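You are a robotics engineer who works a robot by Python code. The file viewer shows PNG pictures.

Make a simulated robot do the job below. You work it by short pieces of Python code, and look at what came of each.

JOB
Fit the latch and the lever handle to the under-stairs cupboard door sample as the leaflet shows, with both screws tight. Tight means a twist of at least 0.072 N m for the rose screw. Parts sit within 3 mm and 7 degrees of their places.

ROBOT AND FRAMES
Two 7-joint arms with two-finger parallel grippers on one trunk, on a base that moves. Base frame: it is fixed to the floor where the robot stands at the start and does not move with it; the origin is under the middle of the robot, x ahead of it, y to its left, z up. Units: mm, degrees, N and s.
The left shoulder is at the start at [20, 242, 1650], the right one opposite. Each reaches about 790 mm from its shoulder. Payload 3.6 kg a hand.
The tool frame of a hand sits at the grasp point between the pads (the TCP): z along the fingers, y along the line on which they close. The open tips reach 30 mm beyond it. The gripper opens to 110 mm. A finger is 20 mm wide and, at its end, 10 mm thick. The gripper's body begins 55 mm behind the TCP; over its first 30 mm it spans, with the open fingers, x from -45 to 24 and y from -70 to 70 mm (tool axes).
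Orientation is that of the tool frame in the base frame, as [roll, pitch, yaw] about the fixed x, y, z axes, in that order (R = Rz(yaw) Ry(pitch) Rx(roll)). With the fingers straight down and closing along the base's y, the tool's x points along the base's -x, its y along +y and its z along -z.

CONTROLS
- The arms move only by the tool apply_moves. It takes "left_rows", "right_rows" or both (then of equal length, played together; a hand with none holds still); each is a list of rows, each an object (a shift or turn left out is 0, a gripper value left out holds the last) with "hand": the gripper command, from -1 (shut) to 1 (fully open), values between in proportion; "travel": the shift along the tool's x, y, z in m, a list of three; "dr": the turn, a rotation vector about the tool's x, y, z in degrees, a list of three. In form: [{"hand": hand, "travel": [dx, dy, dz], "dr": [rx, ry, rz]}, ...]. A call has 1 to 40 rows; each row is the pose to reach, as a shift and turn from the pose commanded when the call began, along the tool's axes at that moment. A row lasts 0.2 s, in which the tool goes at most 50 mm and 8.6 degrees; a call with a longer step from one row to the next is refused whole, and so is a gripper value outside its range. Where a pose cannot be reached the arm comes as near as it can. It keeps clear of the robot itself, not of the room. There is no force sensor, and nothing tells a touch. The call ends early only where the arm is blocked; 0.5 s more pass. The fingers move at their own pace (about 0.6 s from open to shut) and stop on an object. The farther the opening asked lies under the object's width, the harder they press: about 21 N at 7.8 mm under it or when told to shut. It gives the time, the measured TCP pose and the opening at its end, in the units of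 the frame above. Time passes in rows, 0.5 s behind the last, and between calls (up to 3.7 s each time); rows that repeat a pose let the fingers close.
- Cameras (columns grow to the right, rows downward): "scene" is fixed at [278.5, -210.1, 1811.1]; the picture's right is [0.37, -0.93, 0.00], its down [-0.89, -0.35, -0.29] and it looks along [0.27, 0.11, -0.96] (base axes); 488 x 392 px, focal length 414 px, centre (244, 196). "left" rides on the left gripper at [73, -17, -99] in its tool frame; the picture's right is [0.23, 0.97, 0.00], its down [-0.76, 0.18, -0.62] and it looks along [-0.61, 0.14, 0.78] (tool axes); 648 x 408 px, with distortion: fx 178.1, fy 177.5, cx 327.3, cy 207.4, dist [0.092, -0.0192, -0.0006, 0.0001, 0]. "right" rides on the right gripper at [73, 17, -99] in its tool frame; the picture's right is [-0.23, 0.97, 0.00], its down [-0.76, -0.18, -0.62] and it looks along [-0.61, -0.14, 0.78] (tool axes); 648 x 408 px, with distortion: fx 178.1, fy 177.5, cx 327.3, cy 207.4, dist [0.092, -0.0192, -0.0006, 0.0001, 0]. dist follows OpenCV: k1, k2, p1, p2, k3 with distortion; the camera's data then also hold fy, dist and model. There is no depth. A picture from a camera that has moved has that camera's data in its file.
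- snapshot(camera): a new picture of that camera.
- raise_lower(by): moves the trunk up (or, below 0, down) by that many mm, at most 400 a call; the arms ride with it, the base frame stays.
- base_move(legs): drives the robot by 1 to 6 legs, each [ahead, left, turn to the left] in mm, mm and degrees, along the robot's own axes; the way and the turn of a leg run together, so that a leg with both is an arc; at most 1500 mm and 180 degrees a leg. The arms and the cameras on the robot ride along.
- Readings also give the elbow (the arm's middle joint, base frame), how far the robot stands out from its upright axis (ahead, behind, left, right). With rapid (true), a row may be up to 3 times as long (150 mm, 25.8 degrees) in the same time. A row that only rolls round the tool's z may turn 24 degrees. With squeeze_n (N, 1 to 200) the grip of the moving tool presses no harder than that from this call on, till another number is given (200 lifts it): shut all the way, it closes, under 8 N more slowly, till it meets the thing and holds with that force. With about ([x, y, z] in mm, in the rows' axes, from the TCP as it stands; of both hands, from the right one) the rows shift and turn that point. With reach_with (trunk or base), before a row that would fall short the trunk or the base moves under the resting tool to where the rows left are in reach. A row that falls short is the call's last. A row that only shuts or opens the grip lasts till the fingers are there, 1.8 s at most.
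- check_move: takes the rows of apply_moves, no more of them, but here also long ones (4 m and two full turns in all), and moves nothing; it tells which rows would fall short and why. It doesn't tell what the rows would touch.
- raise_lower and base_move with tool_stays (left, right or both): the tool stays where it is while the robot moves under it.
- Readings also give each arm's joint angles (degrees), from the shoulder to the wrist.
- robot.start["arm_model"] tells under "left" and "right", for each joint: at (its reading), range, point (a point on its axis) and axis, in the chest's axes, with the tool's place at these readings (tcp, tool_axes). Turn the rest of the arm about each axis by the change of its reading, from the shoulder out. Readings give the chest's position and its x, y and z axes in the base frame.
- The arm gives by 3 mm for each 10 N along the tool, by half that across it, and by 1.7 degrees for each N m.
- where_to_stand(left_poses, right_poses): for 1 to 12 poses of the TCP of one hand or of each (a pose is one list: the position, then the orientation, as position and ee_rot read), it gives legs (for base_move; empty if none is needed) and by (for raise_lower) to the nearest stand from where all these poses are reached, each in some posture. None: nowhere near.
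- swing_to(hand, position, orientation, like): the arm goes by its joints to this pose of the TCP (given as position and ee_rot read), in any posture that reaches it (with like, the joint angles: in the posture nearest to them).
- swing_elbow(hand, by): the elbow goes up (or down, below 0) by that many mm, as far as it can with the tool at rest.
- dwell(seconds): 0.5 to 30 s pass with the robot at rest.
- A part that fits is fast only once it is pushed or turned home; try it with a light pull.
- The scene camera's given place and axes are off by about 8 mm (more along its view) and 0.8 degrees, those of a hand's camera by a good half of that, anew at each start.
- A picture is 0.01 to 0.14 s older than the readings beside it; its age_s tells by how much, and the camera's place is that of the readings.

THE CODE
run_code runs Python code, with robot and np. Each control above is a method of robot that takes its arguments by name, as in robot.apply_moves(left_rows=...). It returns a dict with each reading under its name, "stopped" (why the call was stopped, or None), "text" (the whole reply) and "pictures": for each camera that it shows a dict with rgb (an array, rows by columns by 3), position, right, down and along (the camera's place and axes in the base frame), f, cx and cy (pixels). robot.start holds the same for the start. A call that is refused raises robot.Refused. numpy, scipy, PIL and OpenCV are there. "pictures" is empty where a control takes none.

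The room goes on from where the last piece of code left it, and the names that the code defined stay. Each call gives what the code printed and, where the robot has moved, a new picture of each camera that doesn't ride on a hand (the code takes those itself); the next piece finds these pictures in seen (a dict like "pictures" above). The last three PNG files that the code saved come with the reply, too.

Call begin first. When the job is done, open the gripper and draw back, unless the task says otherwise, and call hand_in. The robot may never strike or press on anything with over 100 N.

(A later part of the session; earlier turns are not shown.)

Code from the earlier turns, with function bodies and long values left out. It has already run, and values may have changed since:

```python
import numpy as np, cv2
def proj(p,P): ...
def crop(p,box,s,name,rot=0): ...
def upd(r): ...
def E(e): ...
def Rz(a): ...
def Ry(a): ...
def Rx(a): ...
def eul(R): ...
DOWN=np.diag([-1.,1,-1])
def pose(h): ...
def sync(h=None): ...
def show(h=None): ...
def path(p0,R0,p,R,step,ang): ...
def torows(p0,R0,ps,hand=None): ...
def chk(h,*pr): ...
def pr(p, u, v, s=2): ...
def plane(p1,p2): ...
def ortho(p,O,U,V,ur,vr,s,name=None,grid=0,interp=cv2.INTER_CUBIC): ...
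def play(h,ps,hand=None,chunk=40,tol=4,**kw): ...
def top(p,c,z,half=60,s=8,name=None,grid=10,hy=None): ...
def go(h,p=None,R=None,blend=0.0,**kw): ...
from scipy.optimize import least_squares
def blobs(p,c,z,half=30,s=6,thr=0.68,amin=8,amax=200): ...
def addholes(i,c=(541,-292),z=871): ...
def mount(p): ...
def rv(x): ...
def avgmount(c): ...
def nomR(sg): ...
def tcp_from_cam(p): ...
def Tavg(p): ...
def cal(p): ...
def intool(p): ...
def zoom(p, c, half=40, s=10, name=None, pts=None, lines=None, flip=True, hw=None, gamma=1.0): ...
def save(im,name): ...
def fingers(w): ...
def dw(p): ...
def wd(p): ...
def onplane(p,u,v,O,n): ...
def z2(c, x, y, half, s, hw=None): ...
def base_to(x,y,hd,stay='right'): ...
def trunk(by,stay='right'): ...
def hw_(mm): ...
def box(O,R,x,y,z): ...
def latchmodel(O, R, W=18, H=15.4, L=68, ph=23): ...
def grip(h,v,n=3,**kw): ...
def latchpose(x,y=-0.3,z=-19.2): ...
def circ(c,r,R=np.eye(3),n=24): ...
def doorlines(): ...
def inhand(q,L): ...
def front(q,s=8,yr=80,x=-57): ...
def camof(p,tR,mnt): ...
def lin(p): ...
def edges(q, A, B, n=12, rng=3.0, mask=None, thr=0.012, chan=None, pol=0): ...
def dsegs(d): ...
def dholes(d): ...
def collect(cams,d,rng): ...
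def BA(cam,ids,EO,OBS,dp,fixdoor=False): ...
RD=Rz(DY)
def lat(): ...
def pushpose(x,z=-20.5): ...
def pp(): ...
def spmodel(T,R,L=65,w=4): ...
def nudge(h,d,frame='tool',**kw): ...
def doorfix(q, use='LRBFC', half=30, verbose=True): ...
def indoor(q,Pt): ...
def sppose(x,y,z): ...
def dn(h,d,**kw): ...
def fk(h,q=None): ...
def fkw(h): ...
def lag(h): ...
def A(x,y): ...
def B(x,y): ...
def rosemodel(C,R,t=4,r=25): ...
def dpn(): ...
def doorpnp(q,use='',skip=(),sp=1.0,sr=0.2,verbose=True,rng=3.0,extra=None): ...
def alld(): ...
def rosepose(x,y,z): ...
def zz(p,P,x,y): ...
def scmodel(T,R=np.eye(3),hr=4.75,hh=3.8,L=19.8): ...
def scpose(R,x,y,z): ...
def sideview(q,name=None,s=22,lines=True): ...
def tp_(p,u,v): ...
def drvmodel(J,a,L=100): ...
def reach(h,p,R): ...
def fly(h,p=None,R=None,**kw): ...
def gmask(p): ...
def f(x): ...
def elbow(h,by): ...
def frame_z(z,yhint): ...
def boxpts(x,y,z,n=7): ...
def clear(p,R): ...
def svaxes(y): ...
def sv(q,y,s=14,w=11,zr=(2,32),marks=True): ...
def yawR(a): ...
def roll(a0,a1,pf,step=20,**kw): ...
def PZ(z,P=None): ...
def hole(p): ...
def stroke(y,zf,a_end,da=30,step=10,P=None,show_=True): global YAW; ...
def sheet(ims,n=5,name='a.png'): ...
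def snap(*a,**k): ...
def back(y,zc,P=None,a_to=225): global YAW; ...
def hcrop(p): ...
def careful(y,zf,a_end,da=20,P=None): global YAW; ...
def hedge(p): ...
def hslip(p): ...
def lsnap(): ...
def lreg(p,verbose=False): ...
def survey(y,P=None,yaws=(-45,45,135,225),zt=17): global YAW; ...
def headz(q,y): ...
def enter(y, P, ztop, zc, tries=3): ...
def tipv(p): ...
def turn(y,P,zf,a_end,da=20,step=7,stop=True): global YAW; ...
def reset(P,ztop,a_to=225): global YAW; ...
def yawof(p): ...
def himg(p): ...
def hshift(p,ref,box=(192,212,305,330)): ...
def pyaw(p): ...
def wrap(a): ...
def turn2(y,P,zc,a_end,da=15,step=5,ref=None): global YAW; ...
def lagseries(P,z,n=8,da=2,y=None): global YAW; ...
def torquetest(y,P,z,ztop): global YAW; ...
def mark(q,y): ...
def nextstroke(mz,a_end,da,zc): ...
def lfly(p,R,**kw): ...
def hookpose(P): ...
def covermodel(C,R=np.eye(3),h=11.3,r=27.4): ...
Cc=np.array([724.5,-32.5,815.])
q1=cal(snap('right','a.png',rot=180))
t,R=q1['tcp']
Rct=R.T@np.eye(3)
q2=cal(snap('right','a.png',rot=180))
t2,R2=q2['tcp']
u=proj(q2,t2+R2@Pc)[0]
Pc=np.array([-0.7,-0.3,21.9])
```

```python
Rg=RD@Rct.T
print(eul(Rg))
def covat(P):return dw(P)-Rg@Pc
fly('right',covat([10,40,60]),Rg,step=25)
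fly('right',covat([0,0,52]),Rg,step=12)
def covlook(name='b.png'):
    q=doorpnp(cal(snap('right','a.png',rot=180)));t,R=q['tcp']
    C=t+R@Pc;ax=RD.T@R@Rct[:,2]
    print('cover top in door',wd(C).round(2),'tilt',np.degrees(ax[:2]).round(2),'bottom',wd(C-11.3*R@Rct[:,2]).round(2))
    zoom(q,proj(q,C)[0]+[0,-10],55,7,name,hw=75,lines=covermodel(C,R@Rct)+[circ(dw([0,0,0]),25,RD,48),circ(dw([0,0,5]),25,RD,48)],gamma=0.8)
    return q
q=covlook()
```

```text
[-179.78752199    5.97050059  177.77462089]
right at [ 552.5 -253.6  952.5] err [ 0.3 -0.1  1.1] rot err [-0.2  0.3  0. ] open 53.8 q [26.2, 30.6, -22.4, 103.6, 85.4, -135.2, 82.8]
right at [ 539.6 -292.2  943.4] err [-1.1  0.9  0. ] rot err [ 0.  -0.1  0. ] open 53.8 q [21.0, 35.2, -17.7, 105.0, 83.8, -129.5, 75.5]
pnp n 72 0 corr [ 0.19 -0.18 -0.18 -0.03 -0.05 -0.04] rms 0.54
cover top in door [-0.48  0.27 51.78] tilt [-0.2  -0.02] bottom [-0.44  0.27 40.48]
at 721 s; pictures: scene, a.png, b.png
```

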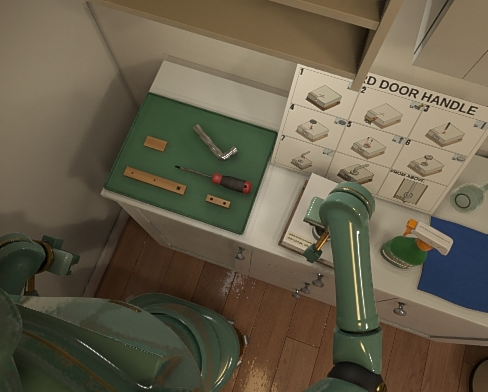

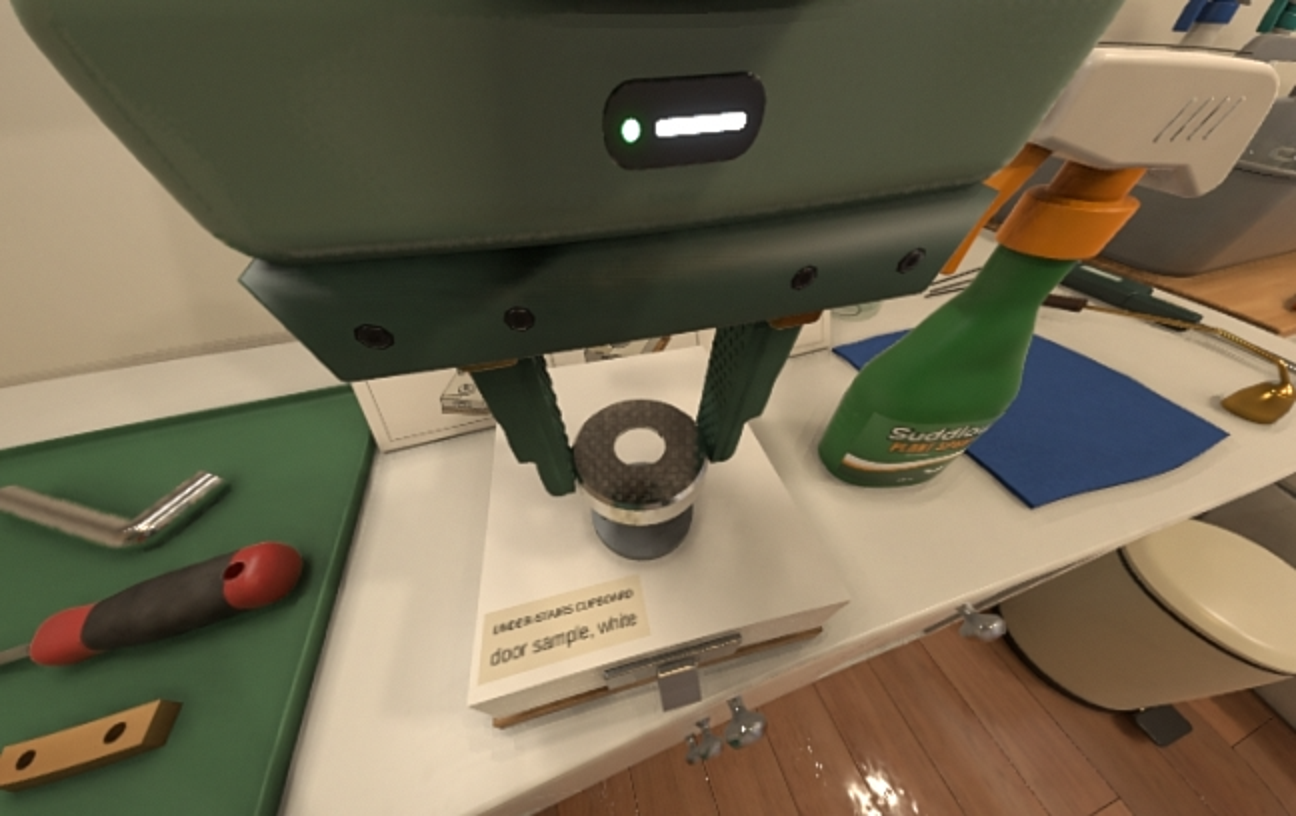

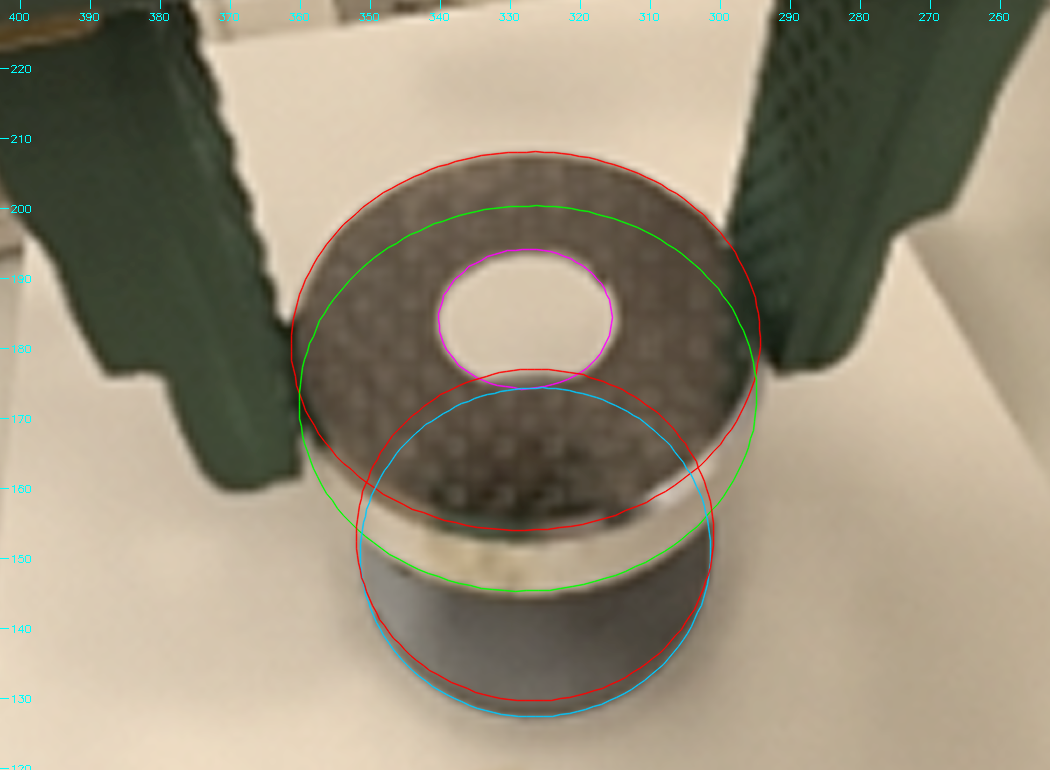

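```python
def fitcirc(q,C,R,r,sign,rng=2.0,angs=None):
    # edge points round a circle; sign=+1: brighter outward
    g=q['rgb'].astype(np.float32).mean(2);out=[]
    for a in (np.arange(0,360,6) if angs is None else angs):
        d=R@np.array([np.cos(np.radians(a)),np.sin(np.radians(a)),0]);rs=np.arange(-rng,rng,0.05)
        uv=proj(q,[C+d*(r+x) for x in rs]).astype(np.float32)
        v=cv2.remap(g,uv[None,:,0],uv[None,:,1],cv2.INTER_CUBIC)[0]
        from scipy.ndimage import gaussian_filter1d as gf
        dv=sign*gf(v,5,order=1);k=dv.argmax();out.append((a,r+rs[k],dv[k]))
    o=np.array(out);P=np.c_[o[:,1]*np.cos(np.radians(o[:,0])),o[:,1]*np.sin(np.radians(o[:,0]))]
    s=least_squares(lambda x:np.linalg.norm(P-x[:2],axis=1)-x[2],[0,0,r],loss='cauchy',f_scale=0.2)
    return s.x,np.std(s.fun)
t,R=q['tcp'];C=t+R@Pc
x,e=fitcirc(q,C,R@Rct,10,-1);print(x,e)
print(fitcirc(q,C,R@Rct,26.6,1,angs=np.arange(-60,61,5)))
Pc2=Pc+Rct@np.array([x[0],x[1],0]);print(Pc2)
print('rose',fitcirc(q,dw([0,0,0.3]),RD,25,1,angs=np.arange(120,241,4)))
```

```text
[-0.66494701 -0.09409221  9.78485602] 0.7164570656942783
(array([-0.45646064, -0.02017887, 26.63618859]), np.float64(0.14794795864145202))
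[-0.03866858 -0.39440939 21.83118514]
rose (array([-0.60214855, -0.00789852, 24.73918849]), np.float64(0.07898298680976298))
at 721 s; pictures: none, as the robot has not moved
```

```python
Pc=np.array([-0.1,-0.4,21.85])
dn('right',[0.9,-0.2,-14],step=5)
q=covlook()
dn('right',[0,0,-16],step=4)
q=covlook()
```

```text
right at [ 541.4 -293.2  928.6] err [-0.2  0.1 -0.8] rot err [ 0.  -0.1  0. ] open 53.8 q [20.2, 34.3, -17.7, 103.2, 80.4, -126.4, 72.4]
pnp n 62 0 corr [ 0.11 -0.31  0.88 -0.05 -0.1  -0.1 ] rms 0.5
cover top in door [ 0.26 -0.47 38.24] tilt [-0.24  0.06] bottom [ 0.31 -0.48 26.94]
right at [ 542.2 -293.8  915.1] err [ 0.6 -0.5  1.7] rot err [ 0.  -0.1  0. ] open 53.8 q [18.9, 32.7, -17.0, 101.3, 76.6, -123.5, 68.9]
pnp n 66 0 corr [-0.96  0.01 -0.52 -0.03 -0.05 -0.08] rms 0.59
cover top in door [ 0.25 -0.76 22.74] tilt [-0.2  0. ] bottom [ 0.29 -0.76 11.44]
at 723 s; pictures: scene, a.png, b.png
```

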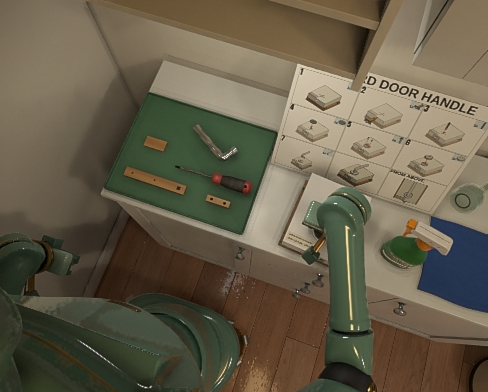

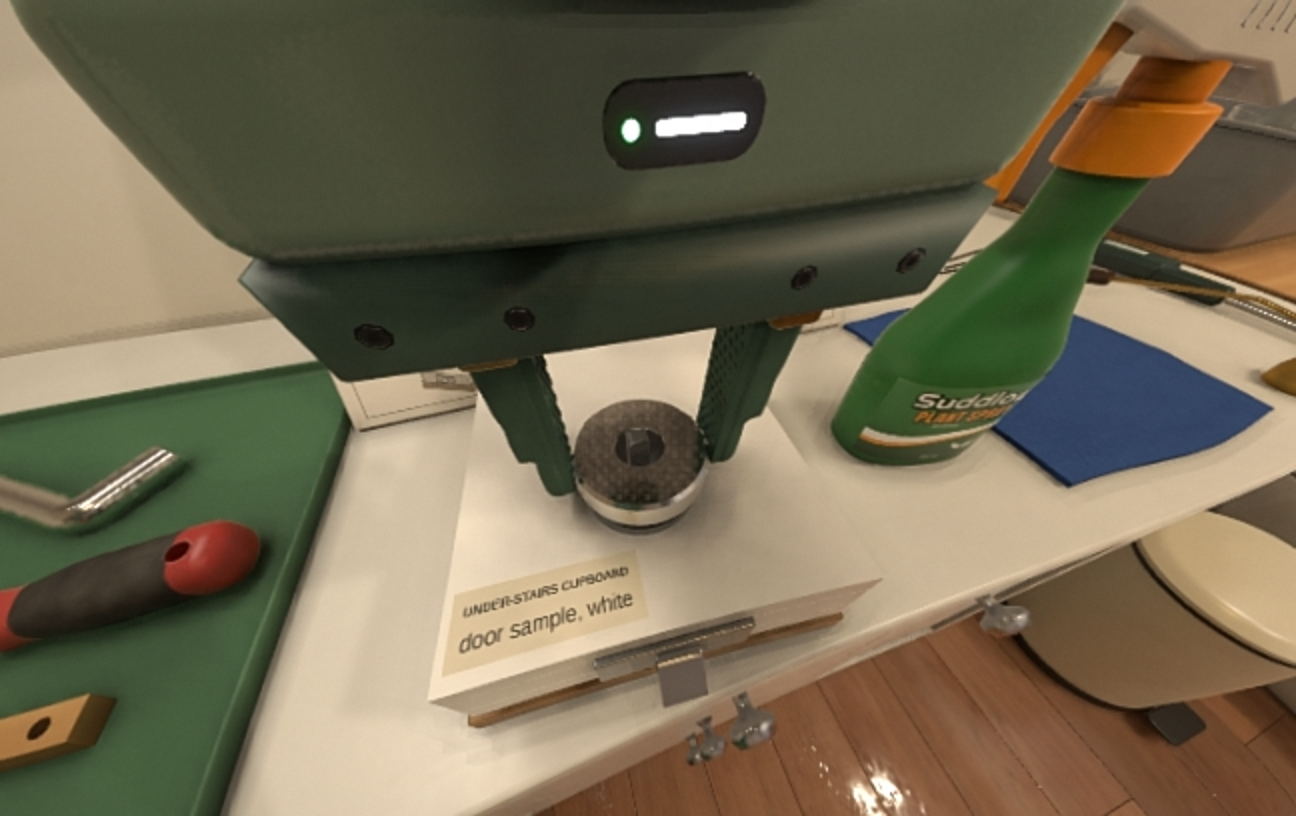

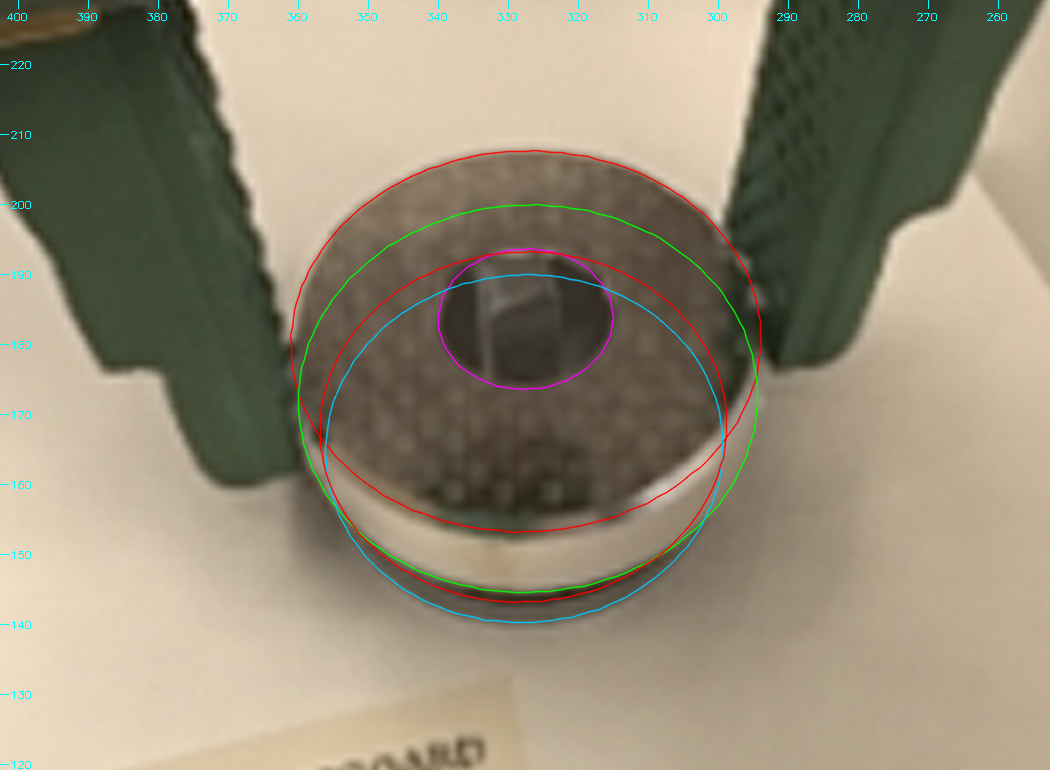

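```python
dn('right',[-0.3,0.7,-4.5],step=2)
q=covlook();print(lag('right'))
dn('right',[0,0,-3.5],step=1.5)
q=covlook();print(lag('right'))
```

```text
right at [ 540.9 -292.9  909.7] err [-0.4 -0.3  0.8] rot err [ 0.  -0.1  0. ] open 53.8 q [18.6, 32.5, -17.1, 100.9, 75.6, -122.6, 68.1]
pnp n 63 0 corr [ 0.31 -0.07 -0.26 -0.05  0.03 -0.04] rms 0.56
cover top in door [-0.11 -0.19 18.32] tilt [-0.17  0.09] bottom [-0.08 -0.21  7.02]
[ -115.06648799    -2.67063608 -1301.83944047]
right at [ 540.6 -292.2  905.7] err [-0.7  0.4  0.3] rot err [-0.1 -0.1  0. ] open 53.8 q [18.5, 32.3, -17.3, 100.4, 75.0, -121.9, 67.6]
pnp n 63 0 corr [-0.21  0.13  0.57  0.03 -0.05 -0.09] rms 0.51
cover top in door [ 0.15  0.56 15.7 ] tilt [-0.17  0.05] bottom [0.19 0.55 4.4 ]
[ -115.15935637    -1.94168718 -1301.79780932]
at 725 s; pictures: scene, a.png, b.png
```

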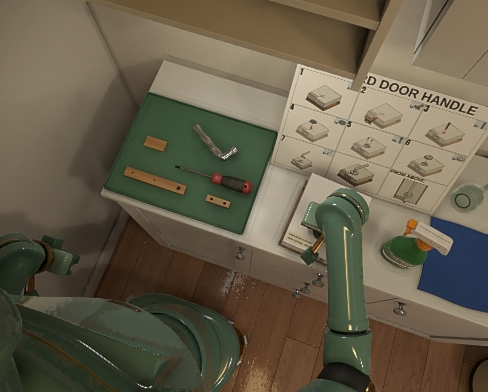

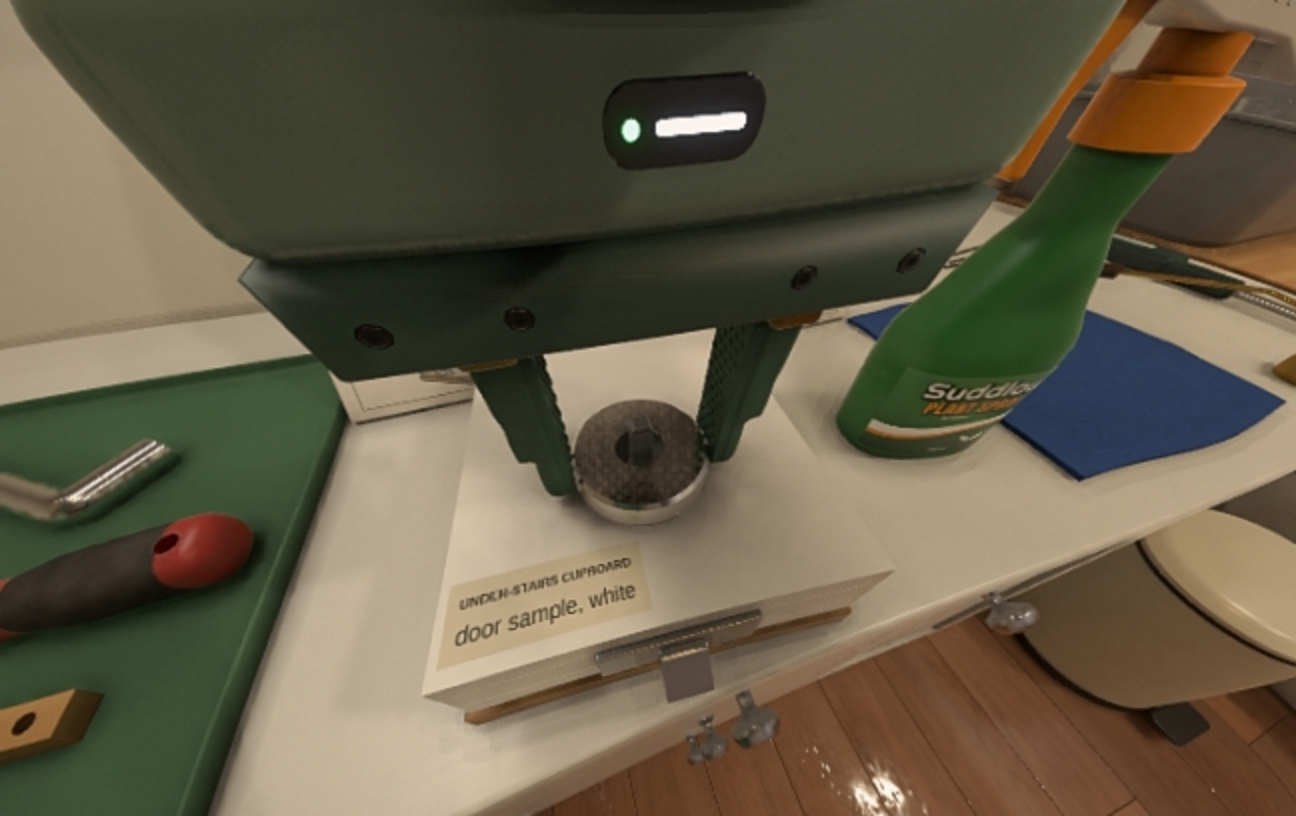

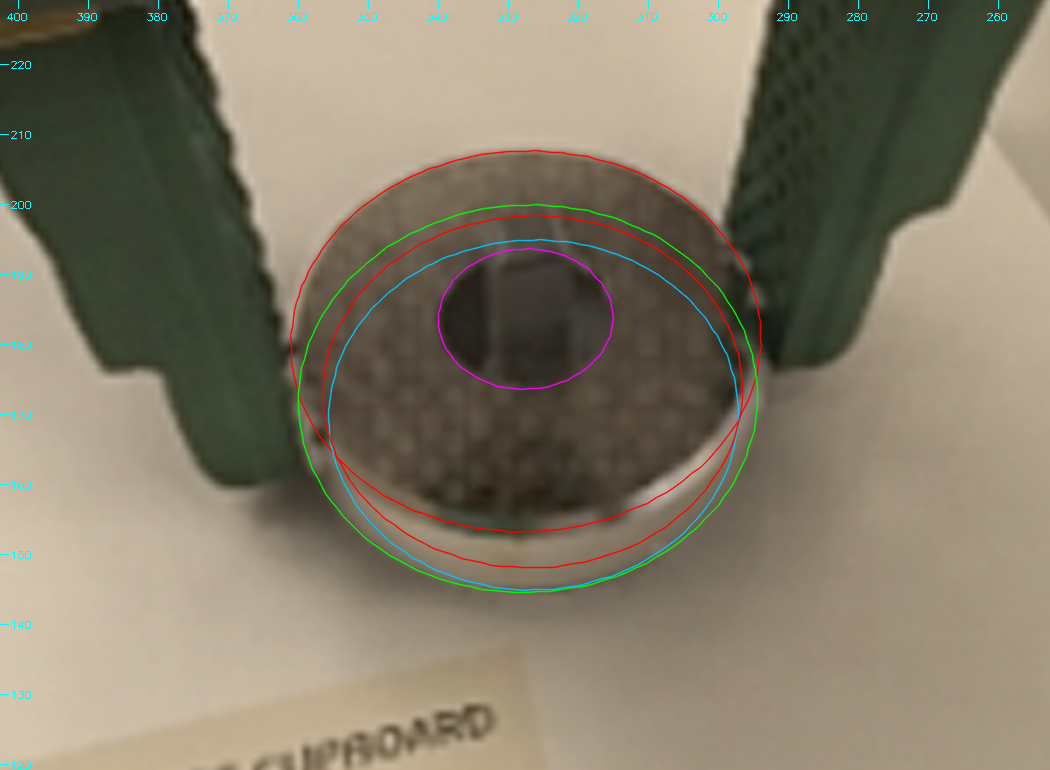

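```python
dn('right',[-0.1,-0.3,-2],step=1)
q=covlook();print(lag('right'))
dn('right',[0,0,-2],step=1)
q=covlook();print(lag('right'))
```

```text
right at [ 541.8 -292.8  904.2] err [0.6 0.1 0.8] rot err [ 0.1 -0.1  0.2] open 53.9 q [18.2, 32.2, -17.3, 100.2, 74.3, -121.1, 67.0]
pnp n 64 0 corr [ 0.02  0.   -0.07 -0.01 -0.11 -0.11] rms 0.54
cover top in door [-0.29  0.16 12.91] tilt [-0.26  0.02] bottom [-0.24  0.16  1.61]
[ -115.5140011     -1.57682732 -1302.67823269]
right at [ 542.4 -292.9  902.3] err [ 1.2 -0.   0.9] rot err [ 0.1 -0.1  0.2] open 53.9 q [18.2, 32.2, -17.3, 99.9, 73.9, -120.6, 66.6]
pnp n 64 0 corr [-1.16  0.55  0.16 -0.01 -0.1  -0.16] rms 0.54
cover top in door [-0.11 -0.13 10.86] tilt [-0.24 -0.04] bottom [-0.06 -0.13 -0.44]
[ -114.73691679    -2.54482302 -1301.90048131]
at 727 s; pictures: scene, a.png, b.png
```

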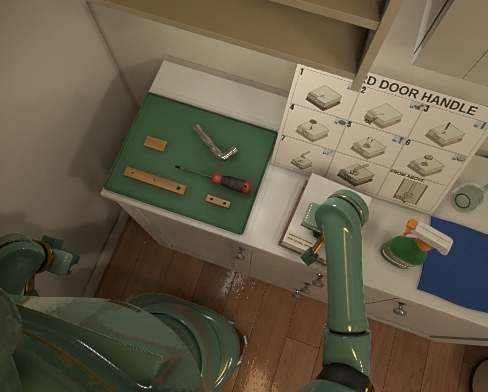

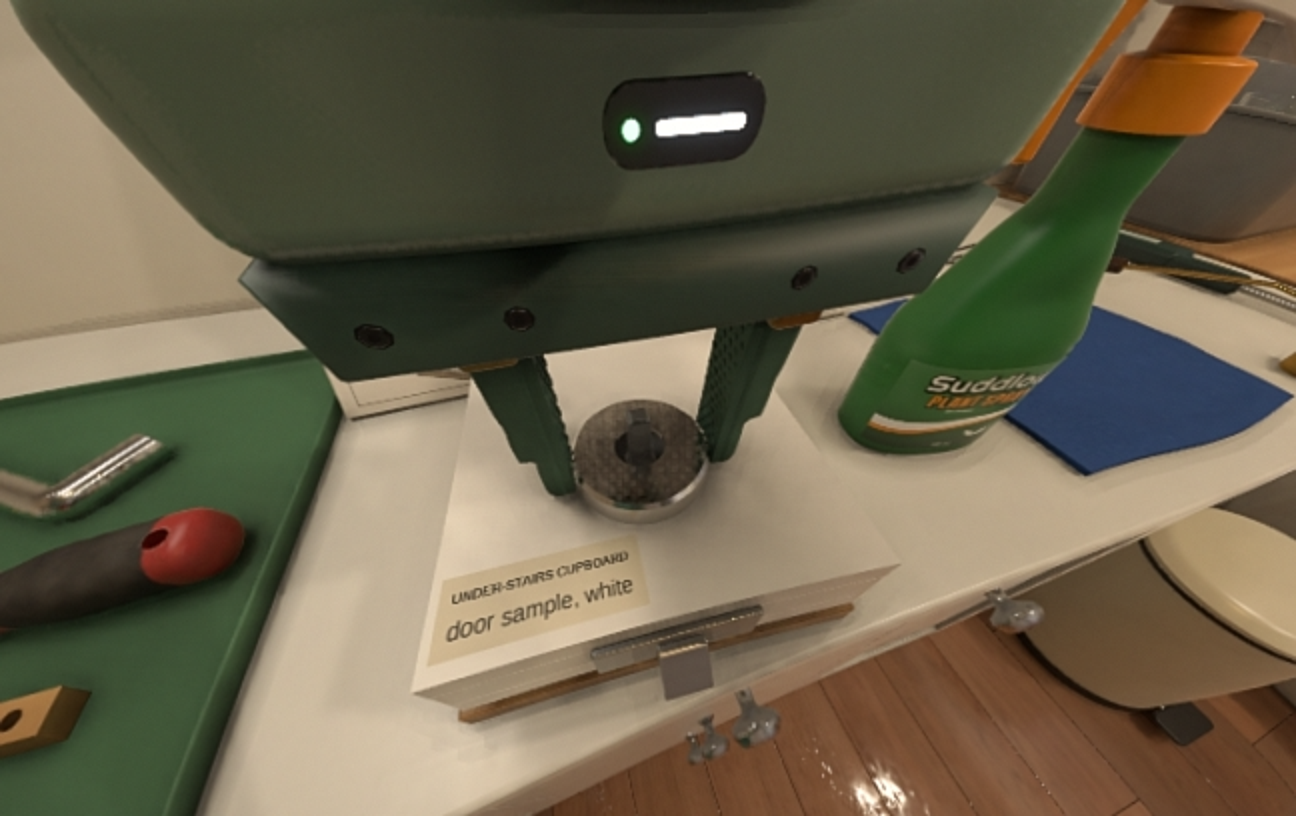

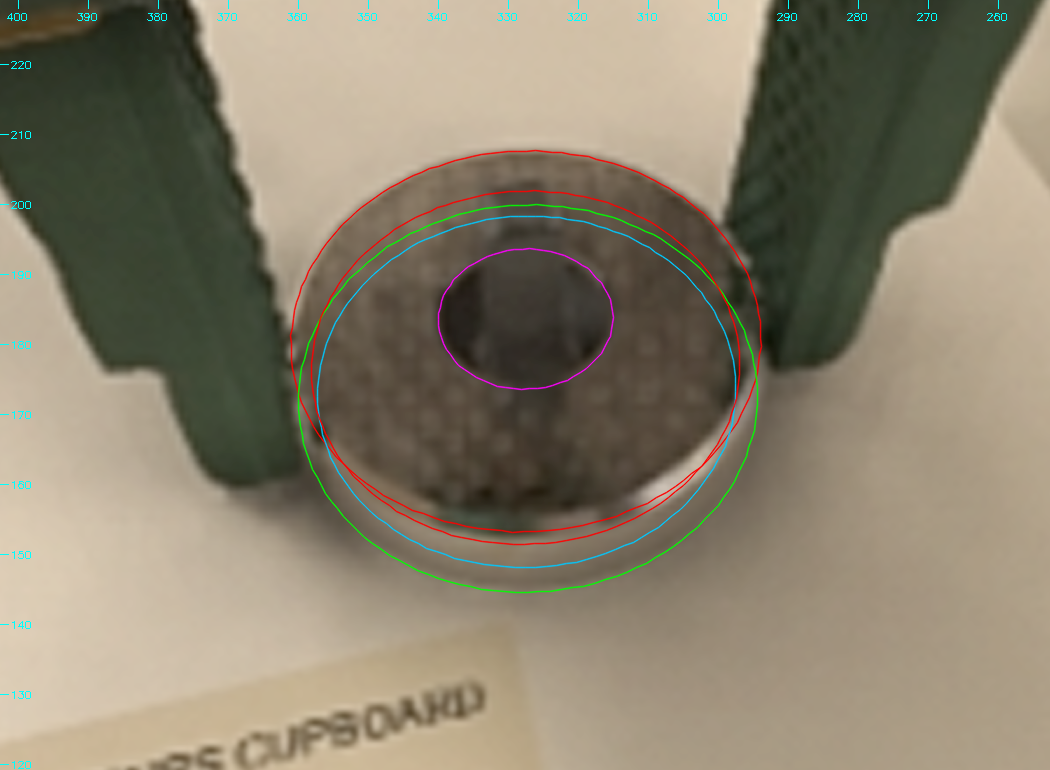

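```python
for i in range(2):
    dn('right',[0,0,-1.3],step=1,tol=9)
    q=covlook();print(lag('right'))
```

```text
right at [ 542.4 -292.8  902.3] err [1.2 0.1 2.2] rot err [ 0.2 -0.1  0.2] open 53.8 q [18.2, 32.2, -17.3, 99.9, 73.9, -120.5, 66.5]
pnp n 64 0 corr [-1.17  0.47  0.14 -0.03 -0.1  -0.16] rms 0.56
cover top in door [-0.08 -0.15 10.8 ] tilt [-0.26 -0.1 ] bottom [-0.03 -0.13 -0.5 ]
[ -114.57617992    -2.28573909 -1300.54569432]
right at [ 542.4 -292.8  902.2] err [1.2 0.1 3.4] rot err [ 0.2 -0.3  0.3] open 53.8 q [18.2, 32.2, -17.3, 99.7, 73.8, -120.3, 66.2]
pnp n 64 0 corr [-0.69 -0.01  0.32 -0.07 -0.02 -0.16] rms 0.53
cover top in door [-0.05 -0.03 10.75] tilt [-0.31 -0.11] bottom [ 0.01 -0.01 -0.55]
[ -114.26559429    -2.82454634 -1299.8446226 ]
at 728 s; pictures: scene, a.png, b.png
```

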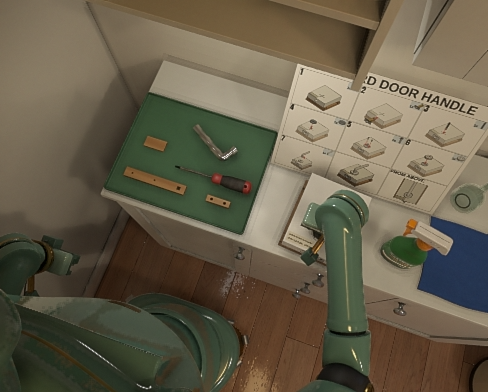

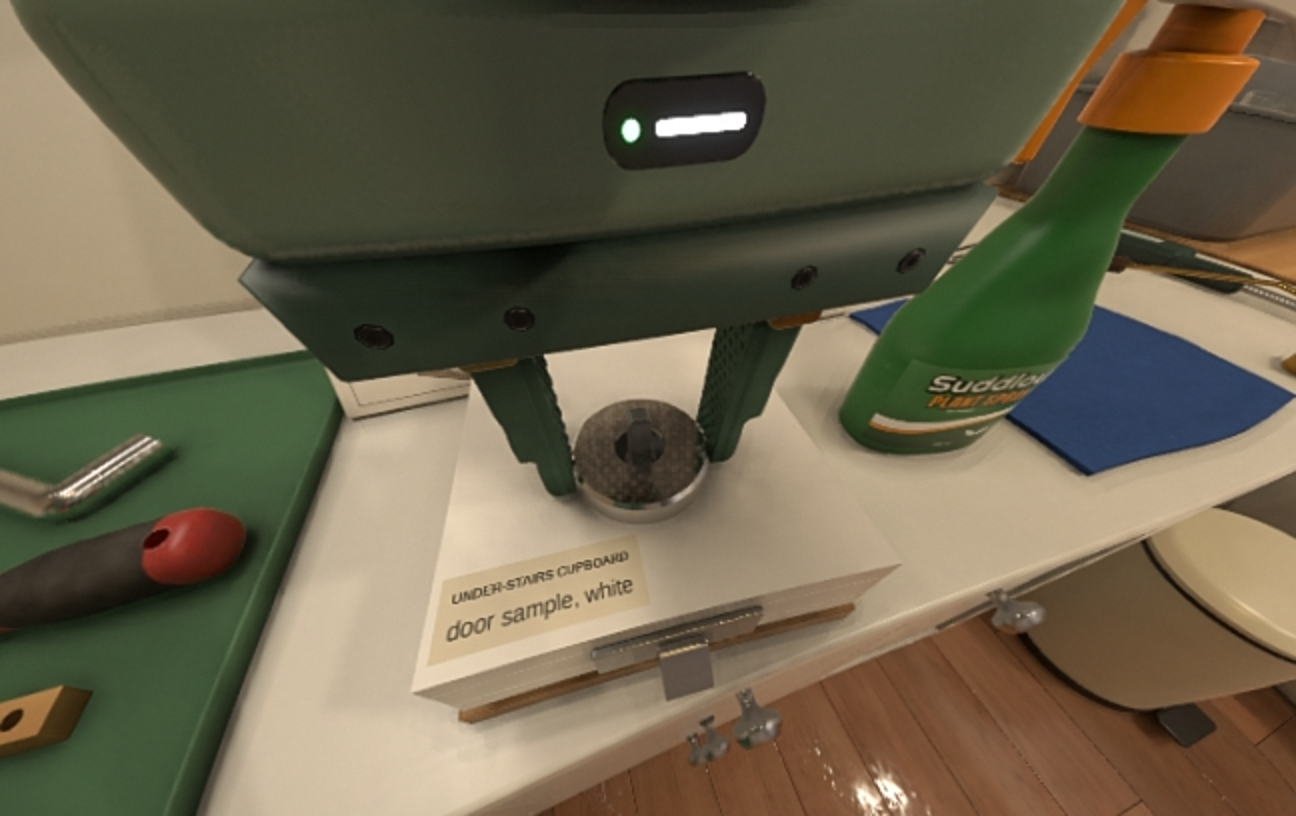

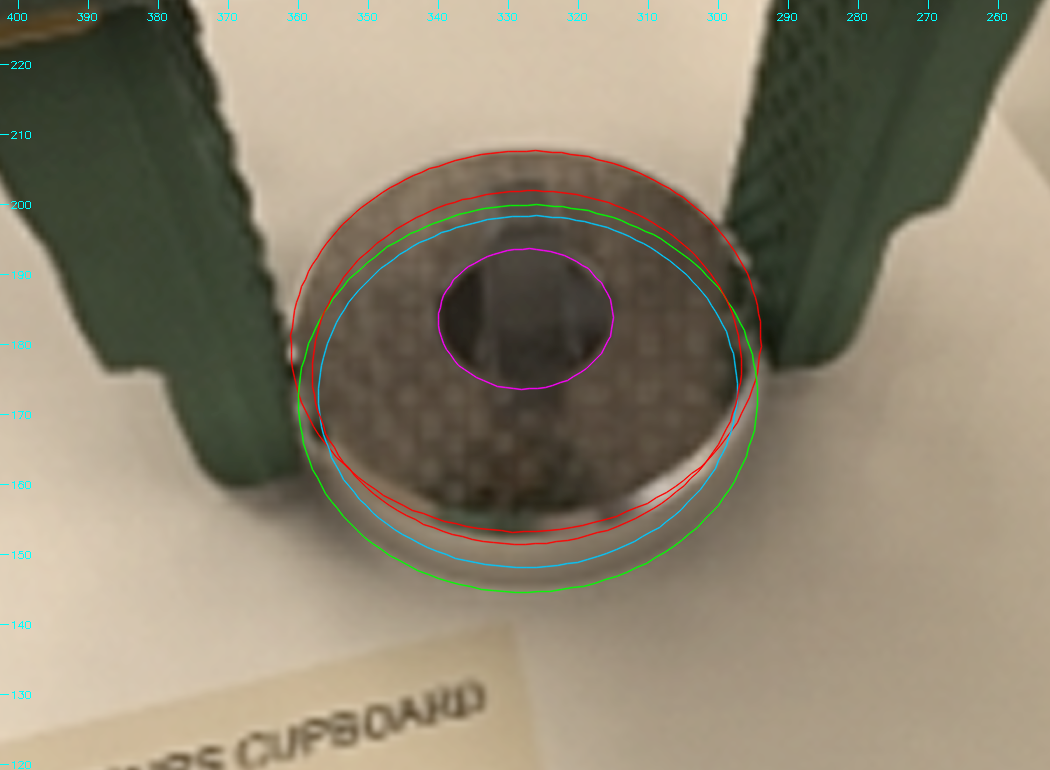

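```python
dn('right',[0,0,-2.5],step=1,tol=9);q=covlook()
dn('right',[0,0,5.2],step=1.5,tol=9);q=covlook()
dn('right',[0,0,1.3],step=1,tol=9);q=covlook();print(lag('right'))
```

```text
right at [ 541.3 -293.   900.5] err [ 0.1 -0.1  4.2] rot err [ 0.1 -0.3  0.3] open 53.8 q [18.2, 32.1, -17.4, 99.6, 73.6, -120.1, 66.0]
pnp n 65 0 corr [-0.25 -0.15  0.41 -0.03 -0.06 -0.13] rms 0.53
cover top in door [ 0.04 -0.01 10.14] tilt [-0.36  0.02] bottom [ 0.11 -0.01 -1.15]
right at [ 541.4 -293.   900.3] err [ 0.2 -0.1 -1.2] rot err [-0.1 -0.2  0.2] open 53.5 q [18.2, 32.2, -17.4, 99.8, 73.8, -120.4, 66.3]
pnp n 64 0 corr [-0.22 -0.   -0.03  0.03 -0.06 -0.05] rms 0.51
cover top in door [ 0.11 -0.02  9.88] tilt [-0.24 -0.02] bottom [ 0.16 -0.02 -1.42]
right at [ 541.4 -293.   900.3] err [ 0.2 -0.1 -2.5] rot err [ 0.  -0.1  0.3] open 53.5 q [18.2, 32.2, -17.4, 99.8, 73.9, -120.5, 66.4]
pnp n 65 0 corr [-0.22  0.    0.04 -0.03 -0.06 -0.11] rms 0.6
cover top in door [ 0.11 -0.04  9.93] tilt [-0.14 -0.03] bottom [ 0.13 -0.03 -1.37]
[ -115.16049319    -2.07831129 -1304.37188581]
at 730 s; pictures: scene, a.png, b.png
```

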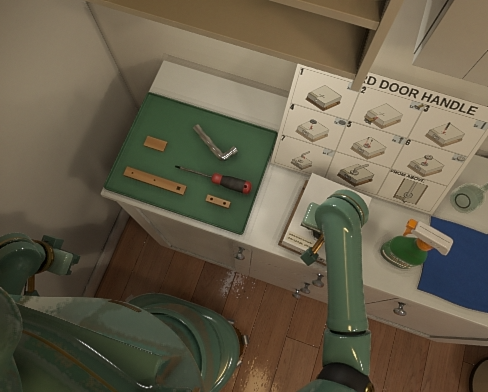

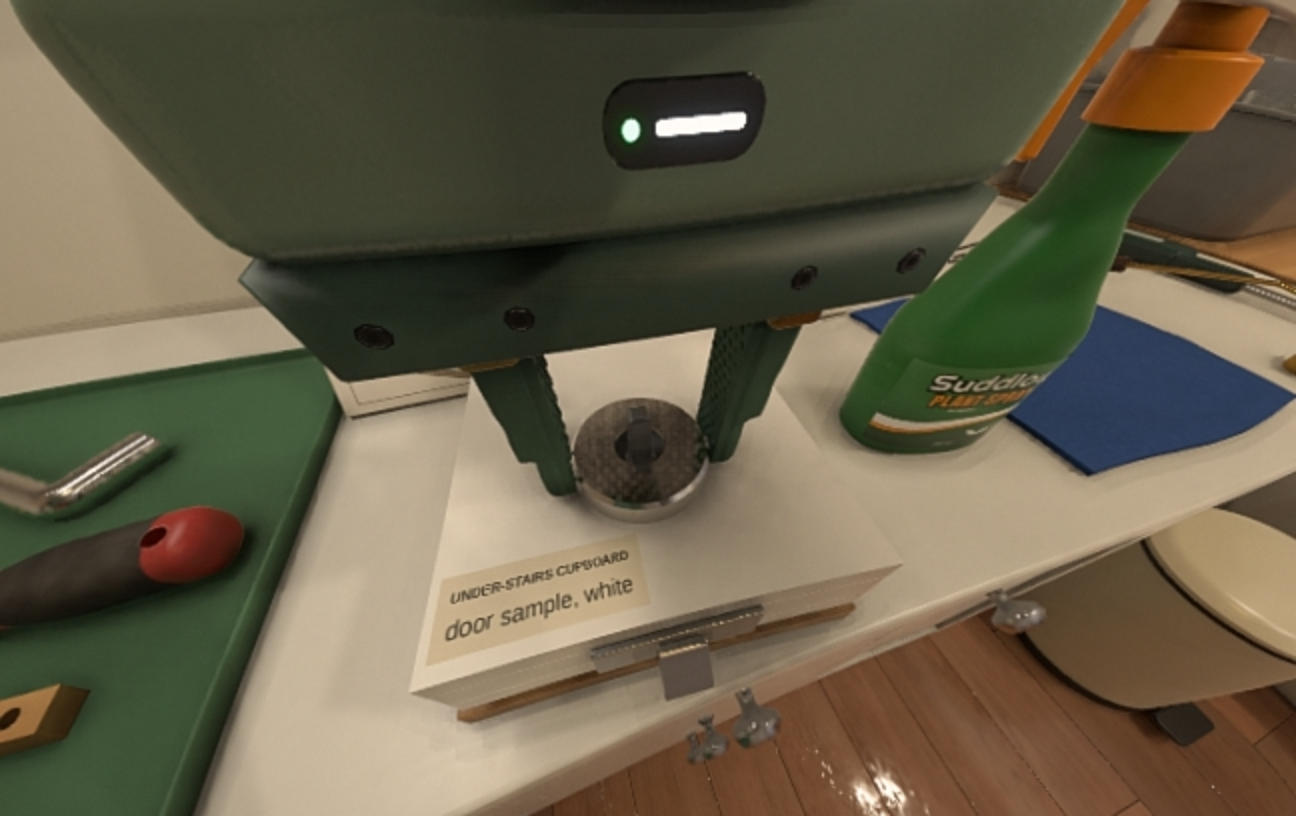

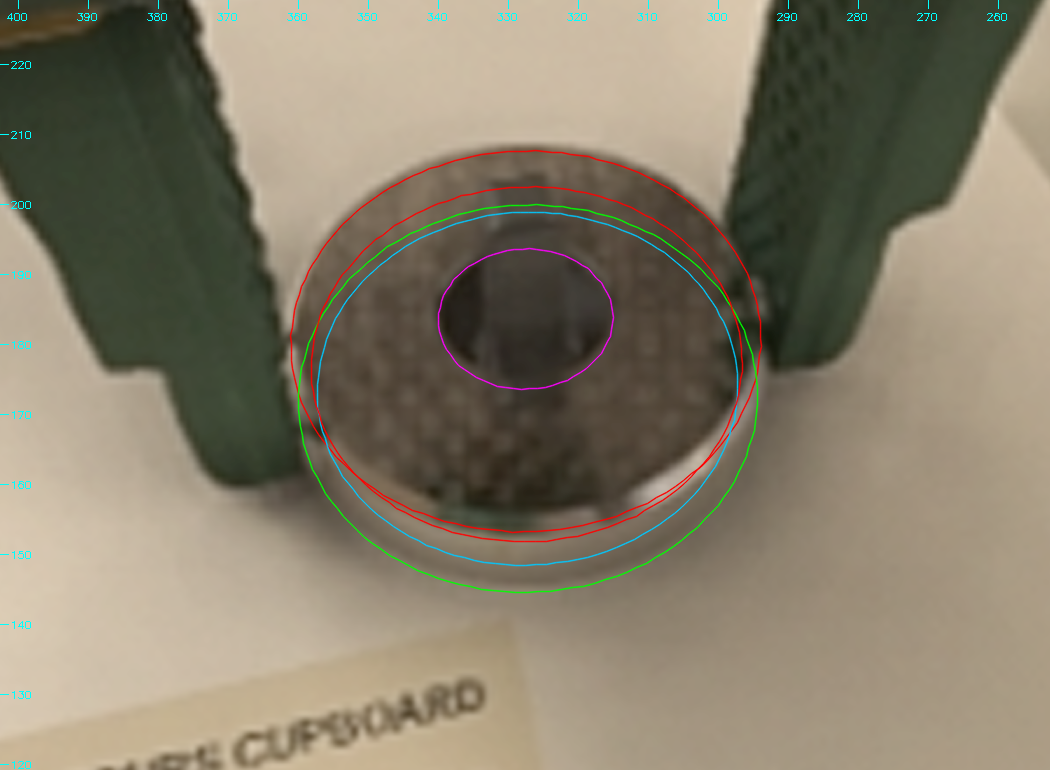

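```python
dn('right',[0,0,-2.4],step=1.5,tol=9)
grip('right',hw_(72),n=3)
dn('right',[0,0,45],step=12)
print(reach('right',dw([20,-15,60]),RD@Ry(-55)@DOWN))
fly('right',dw([10,-10,70]),RD@Ry(-35)@DOWN,step=15,hand=1)
fly('right',dw([20,-15,52]),RD@Ry(-55)@DOWN,step=15)
q=doorpnp(cal(snap('right','a.png',rot=180)))
sideview(q,'b.png')
zoom(q,proj(q,dw([0,0,8]))[0],45,8,'c.png',hw=70,lines=covermodel(dw([0,0,11]),RD,h=11),gamma=0.8);
```

```text
right at [ 541.4 -293.   900.3] err [ 0.2 -0.1 -0.1] rot err [ 0.  -0.1  0.3] open 53.5 q [18.2, 32.2, -17.4, 99.6, 73.9, -120.4, 66.3]
opening 71.4
right at [ 541.4 -292.5  946.6] err [0.2 0.4 1.2] rot err [ 0.  -0.2  0.2] open 71.4 q [21.0, 34.4, -16.7, 105.2, 84.3, -131.3, 75.8]
(True, 'every row is in reach')
right at [ 551.8 -305.1  940.5] err [-1.4 -1.2  0.9] rot err [0.  0.4 0. ] open 109.7 q [2.7, 35.4, -10.0, 116.6, 45.3, -88.8, 55.3]
right at [ 563.2 -308.3  921.4] err [ 0.2  1.  -0.2] rot err [-0.2  0.  -0.2] open 109.7 q [-7.4, 31.6, -8.9, 112.8, 14.0, -53.4, 49.7]
pnp n 47 0 corr [-0.56  0.38 -0.44  0.39 -0.02  0.14] rms 0.71
at 736 s; pictures: scene, a.png, b.png, c.png
```

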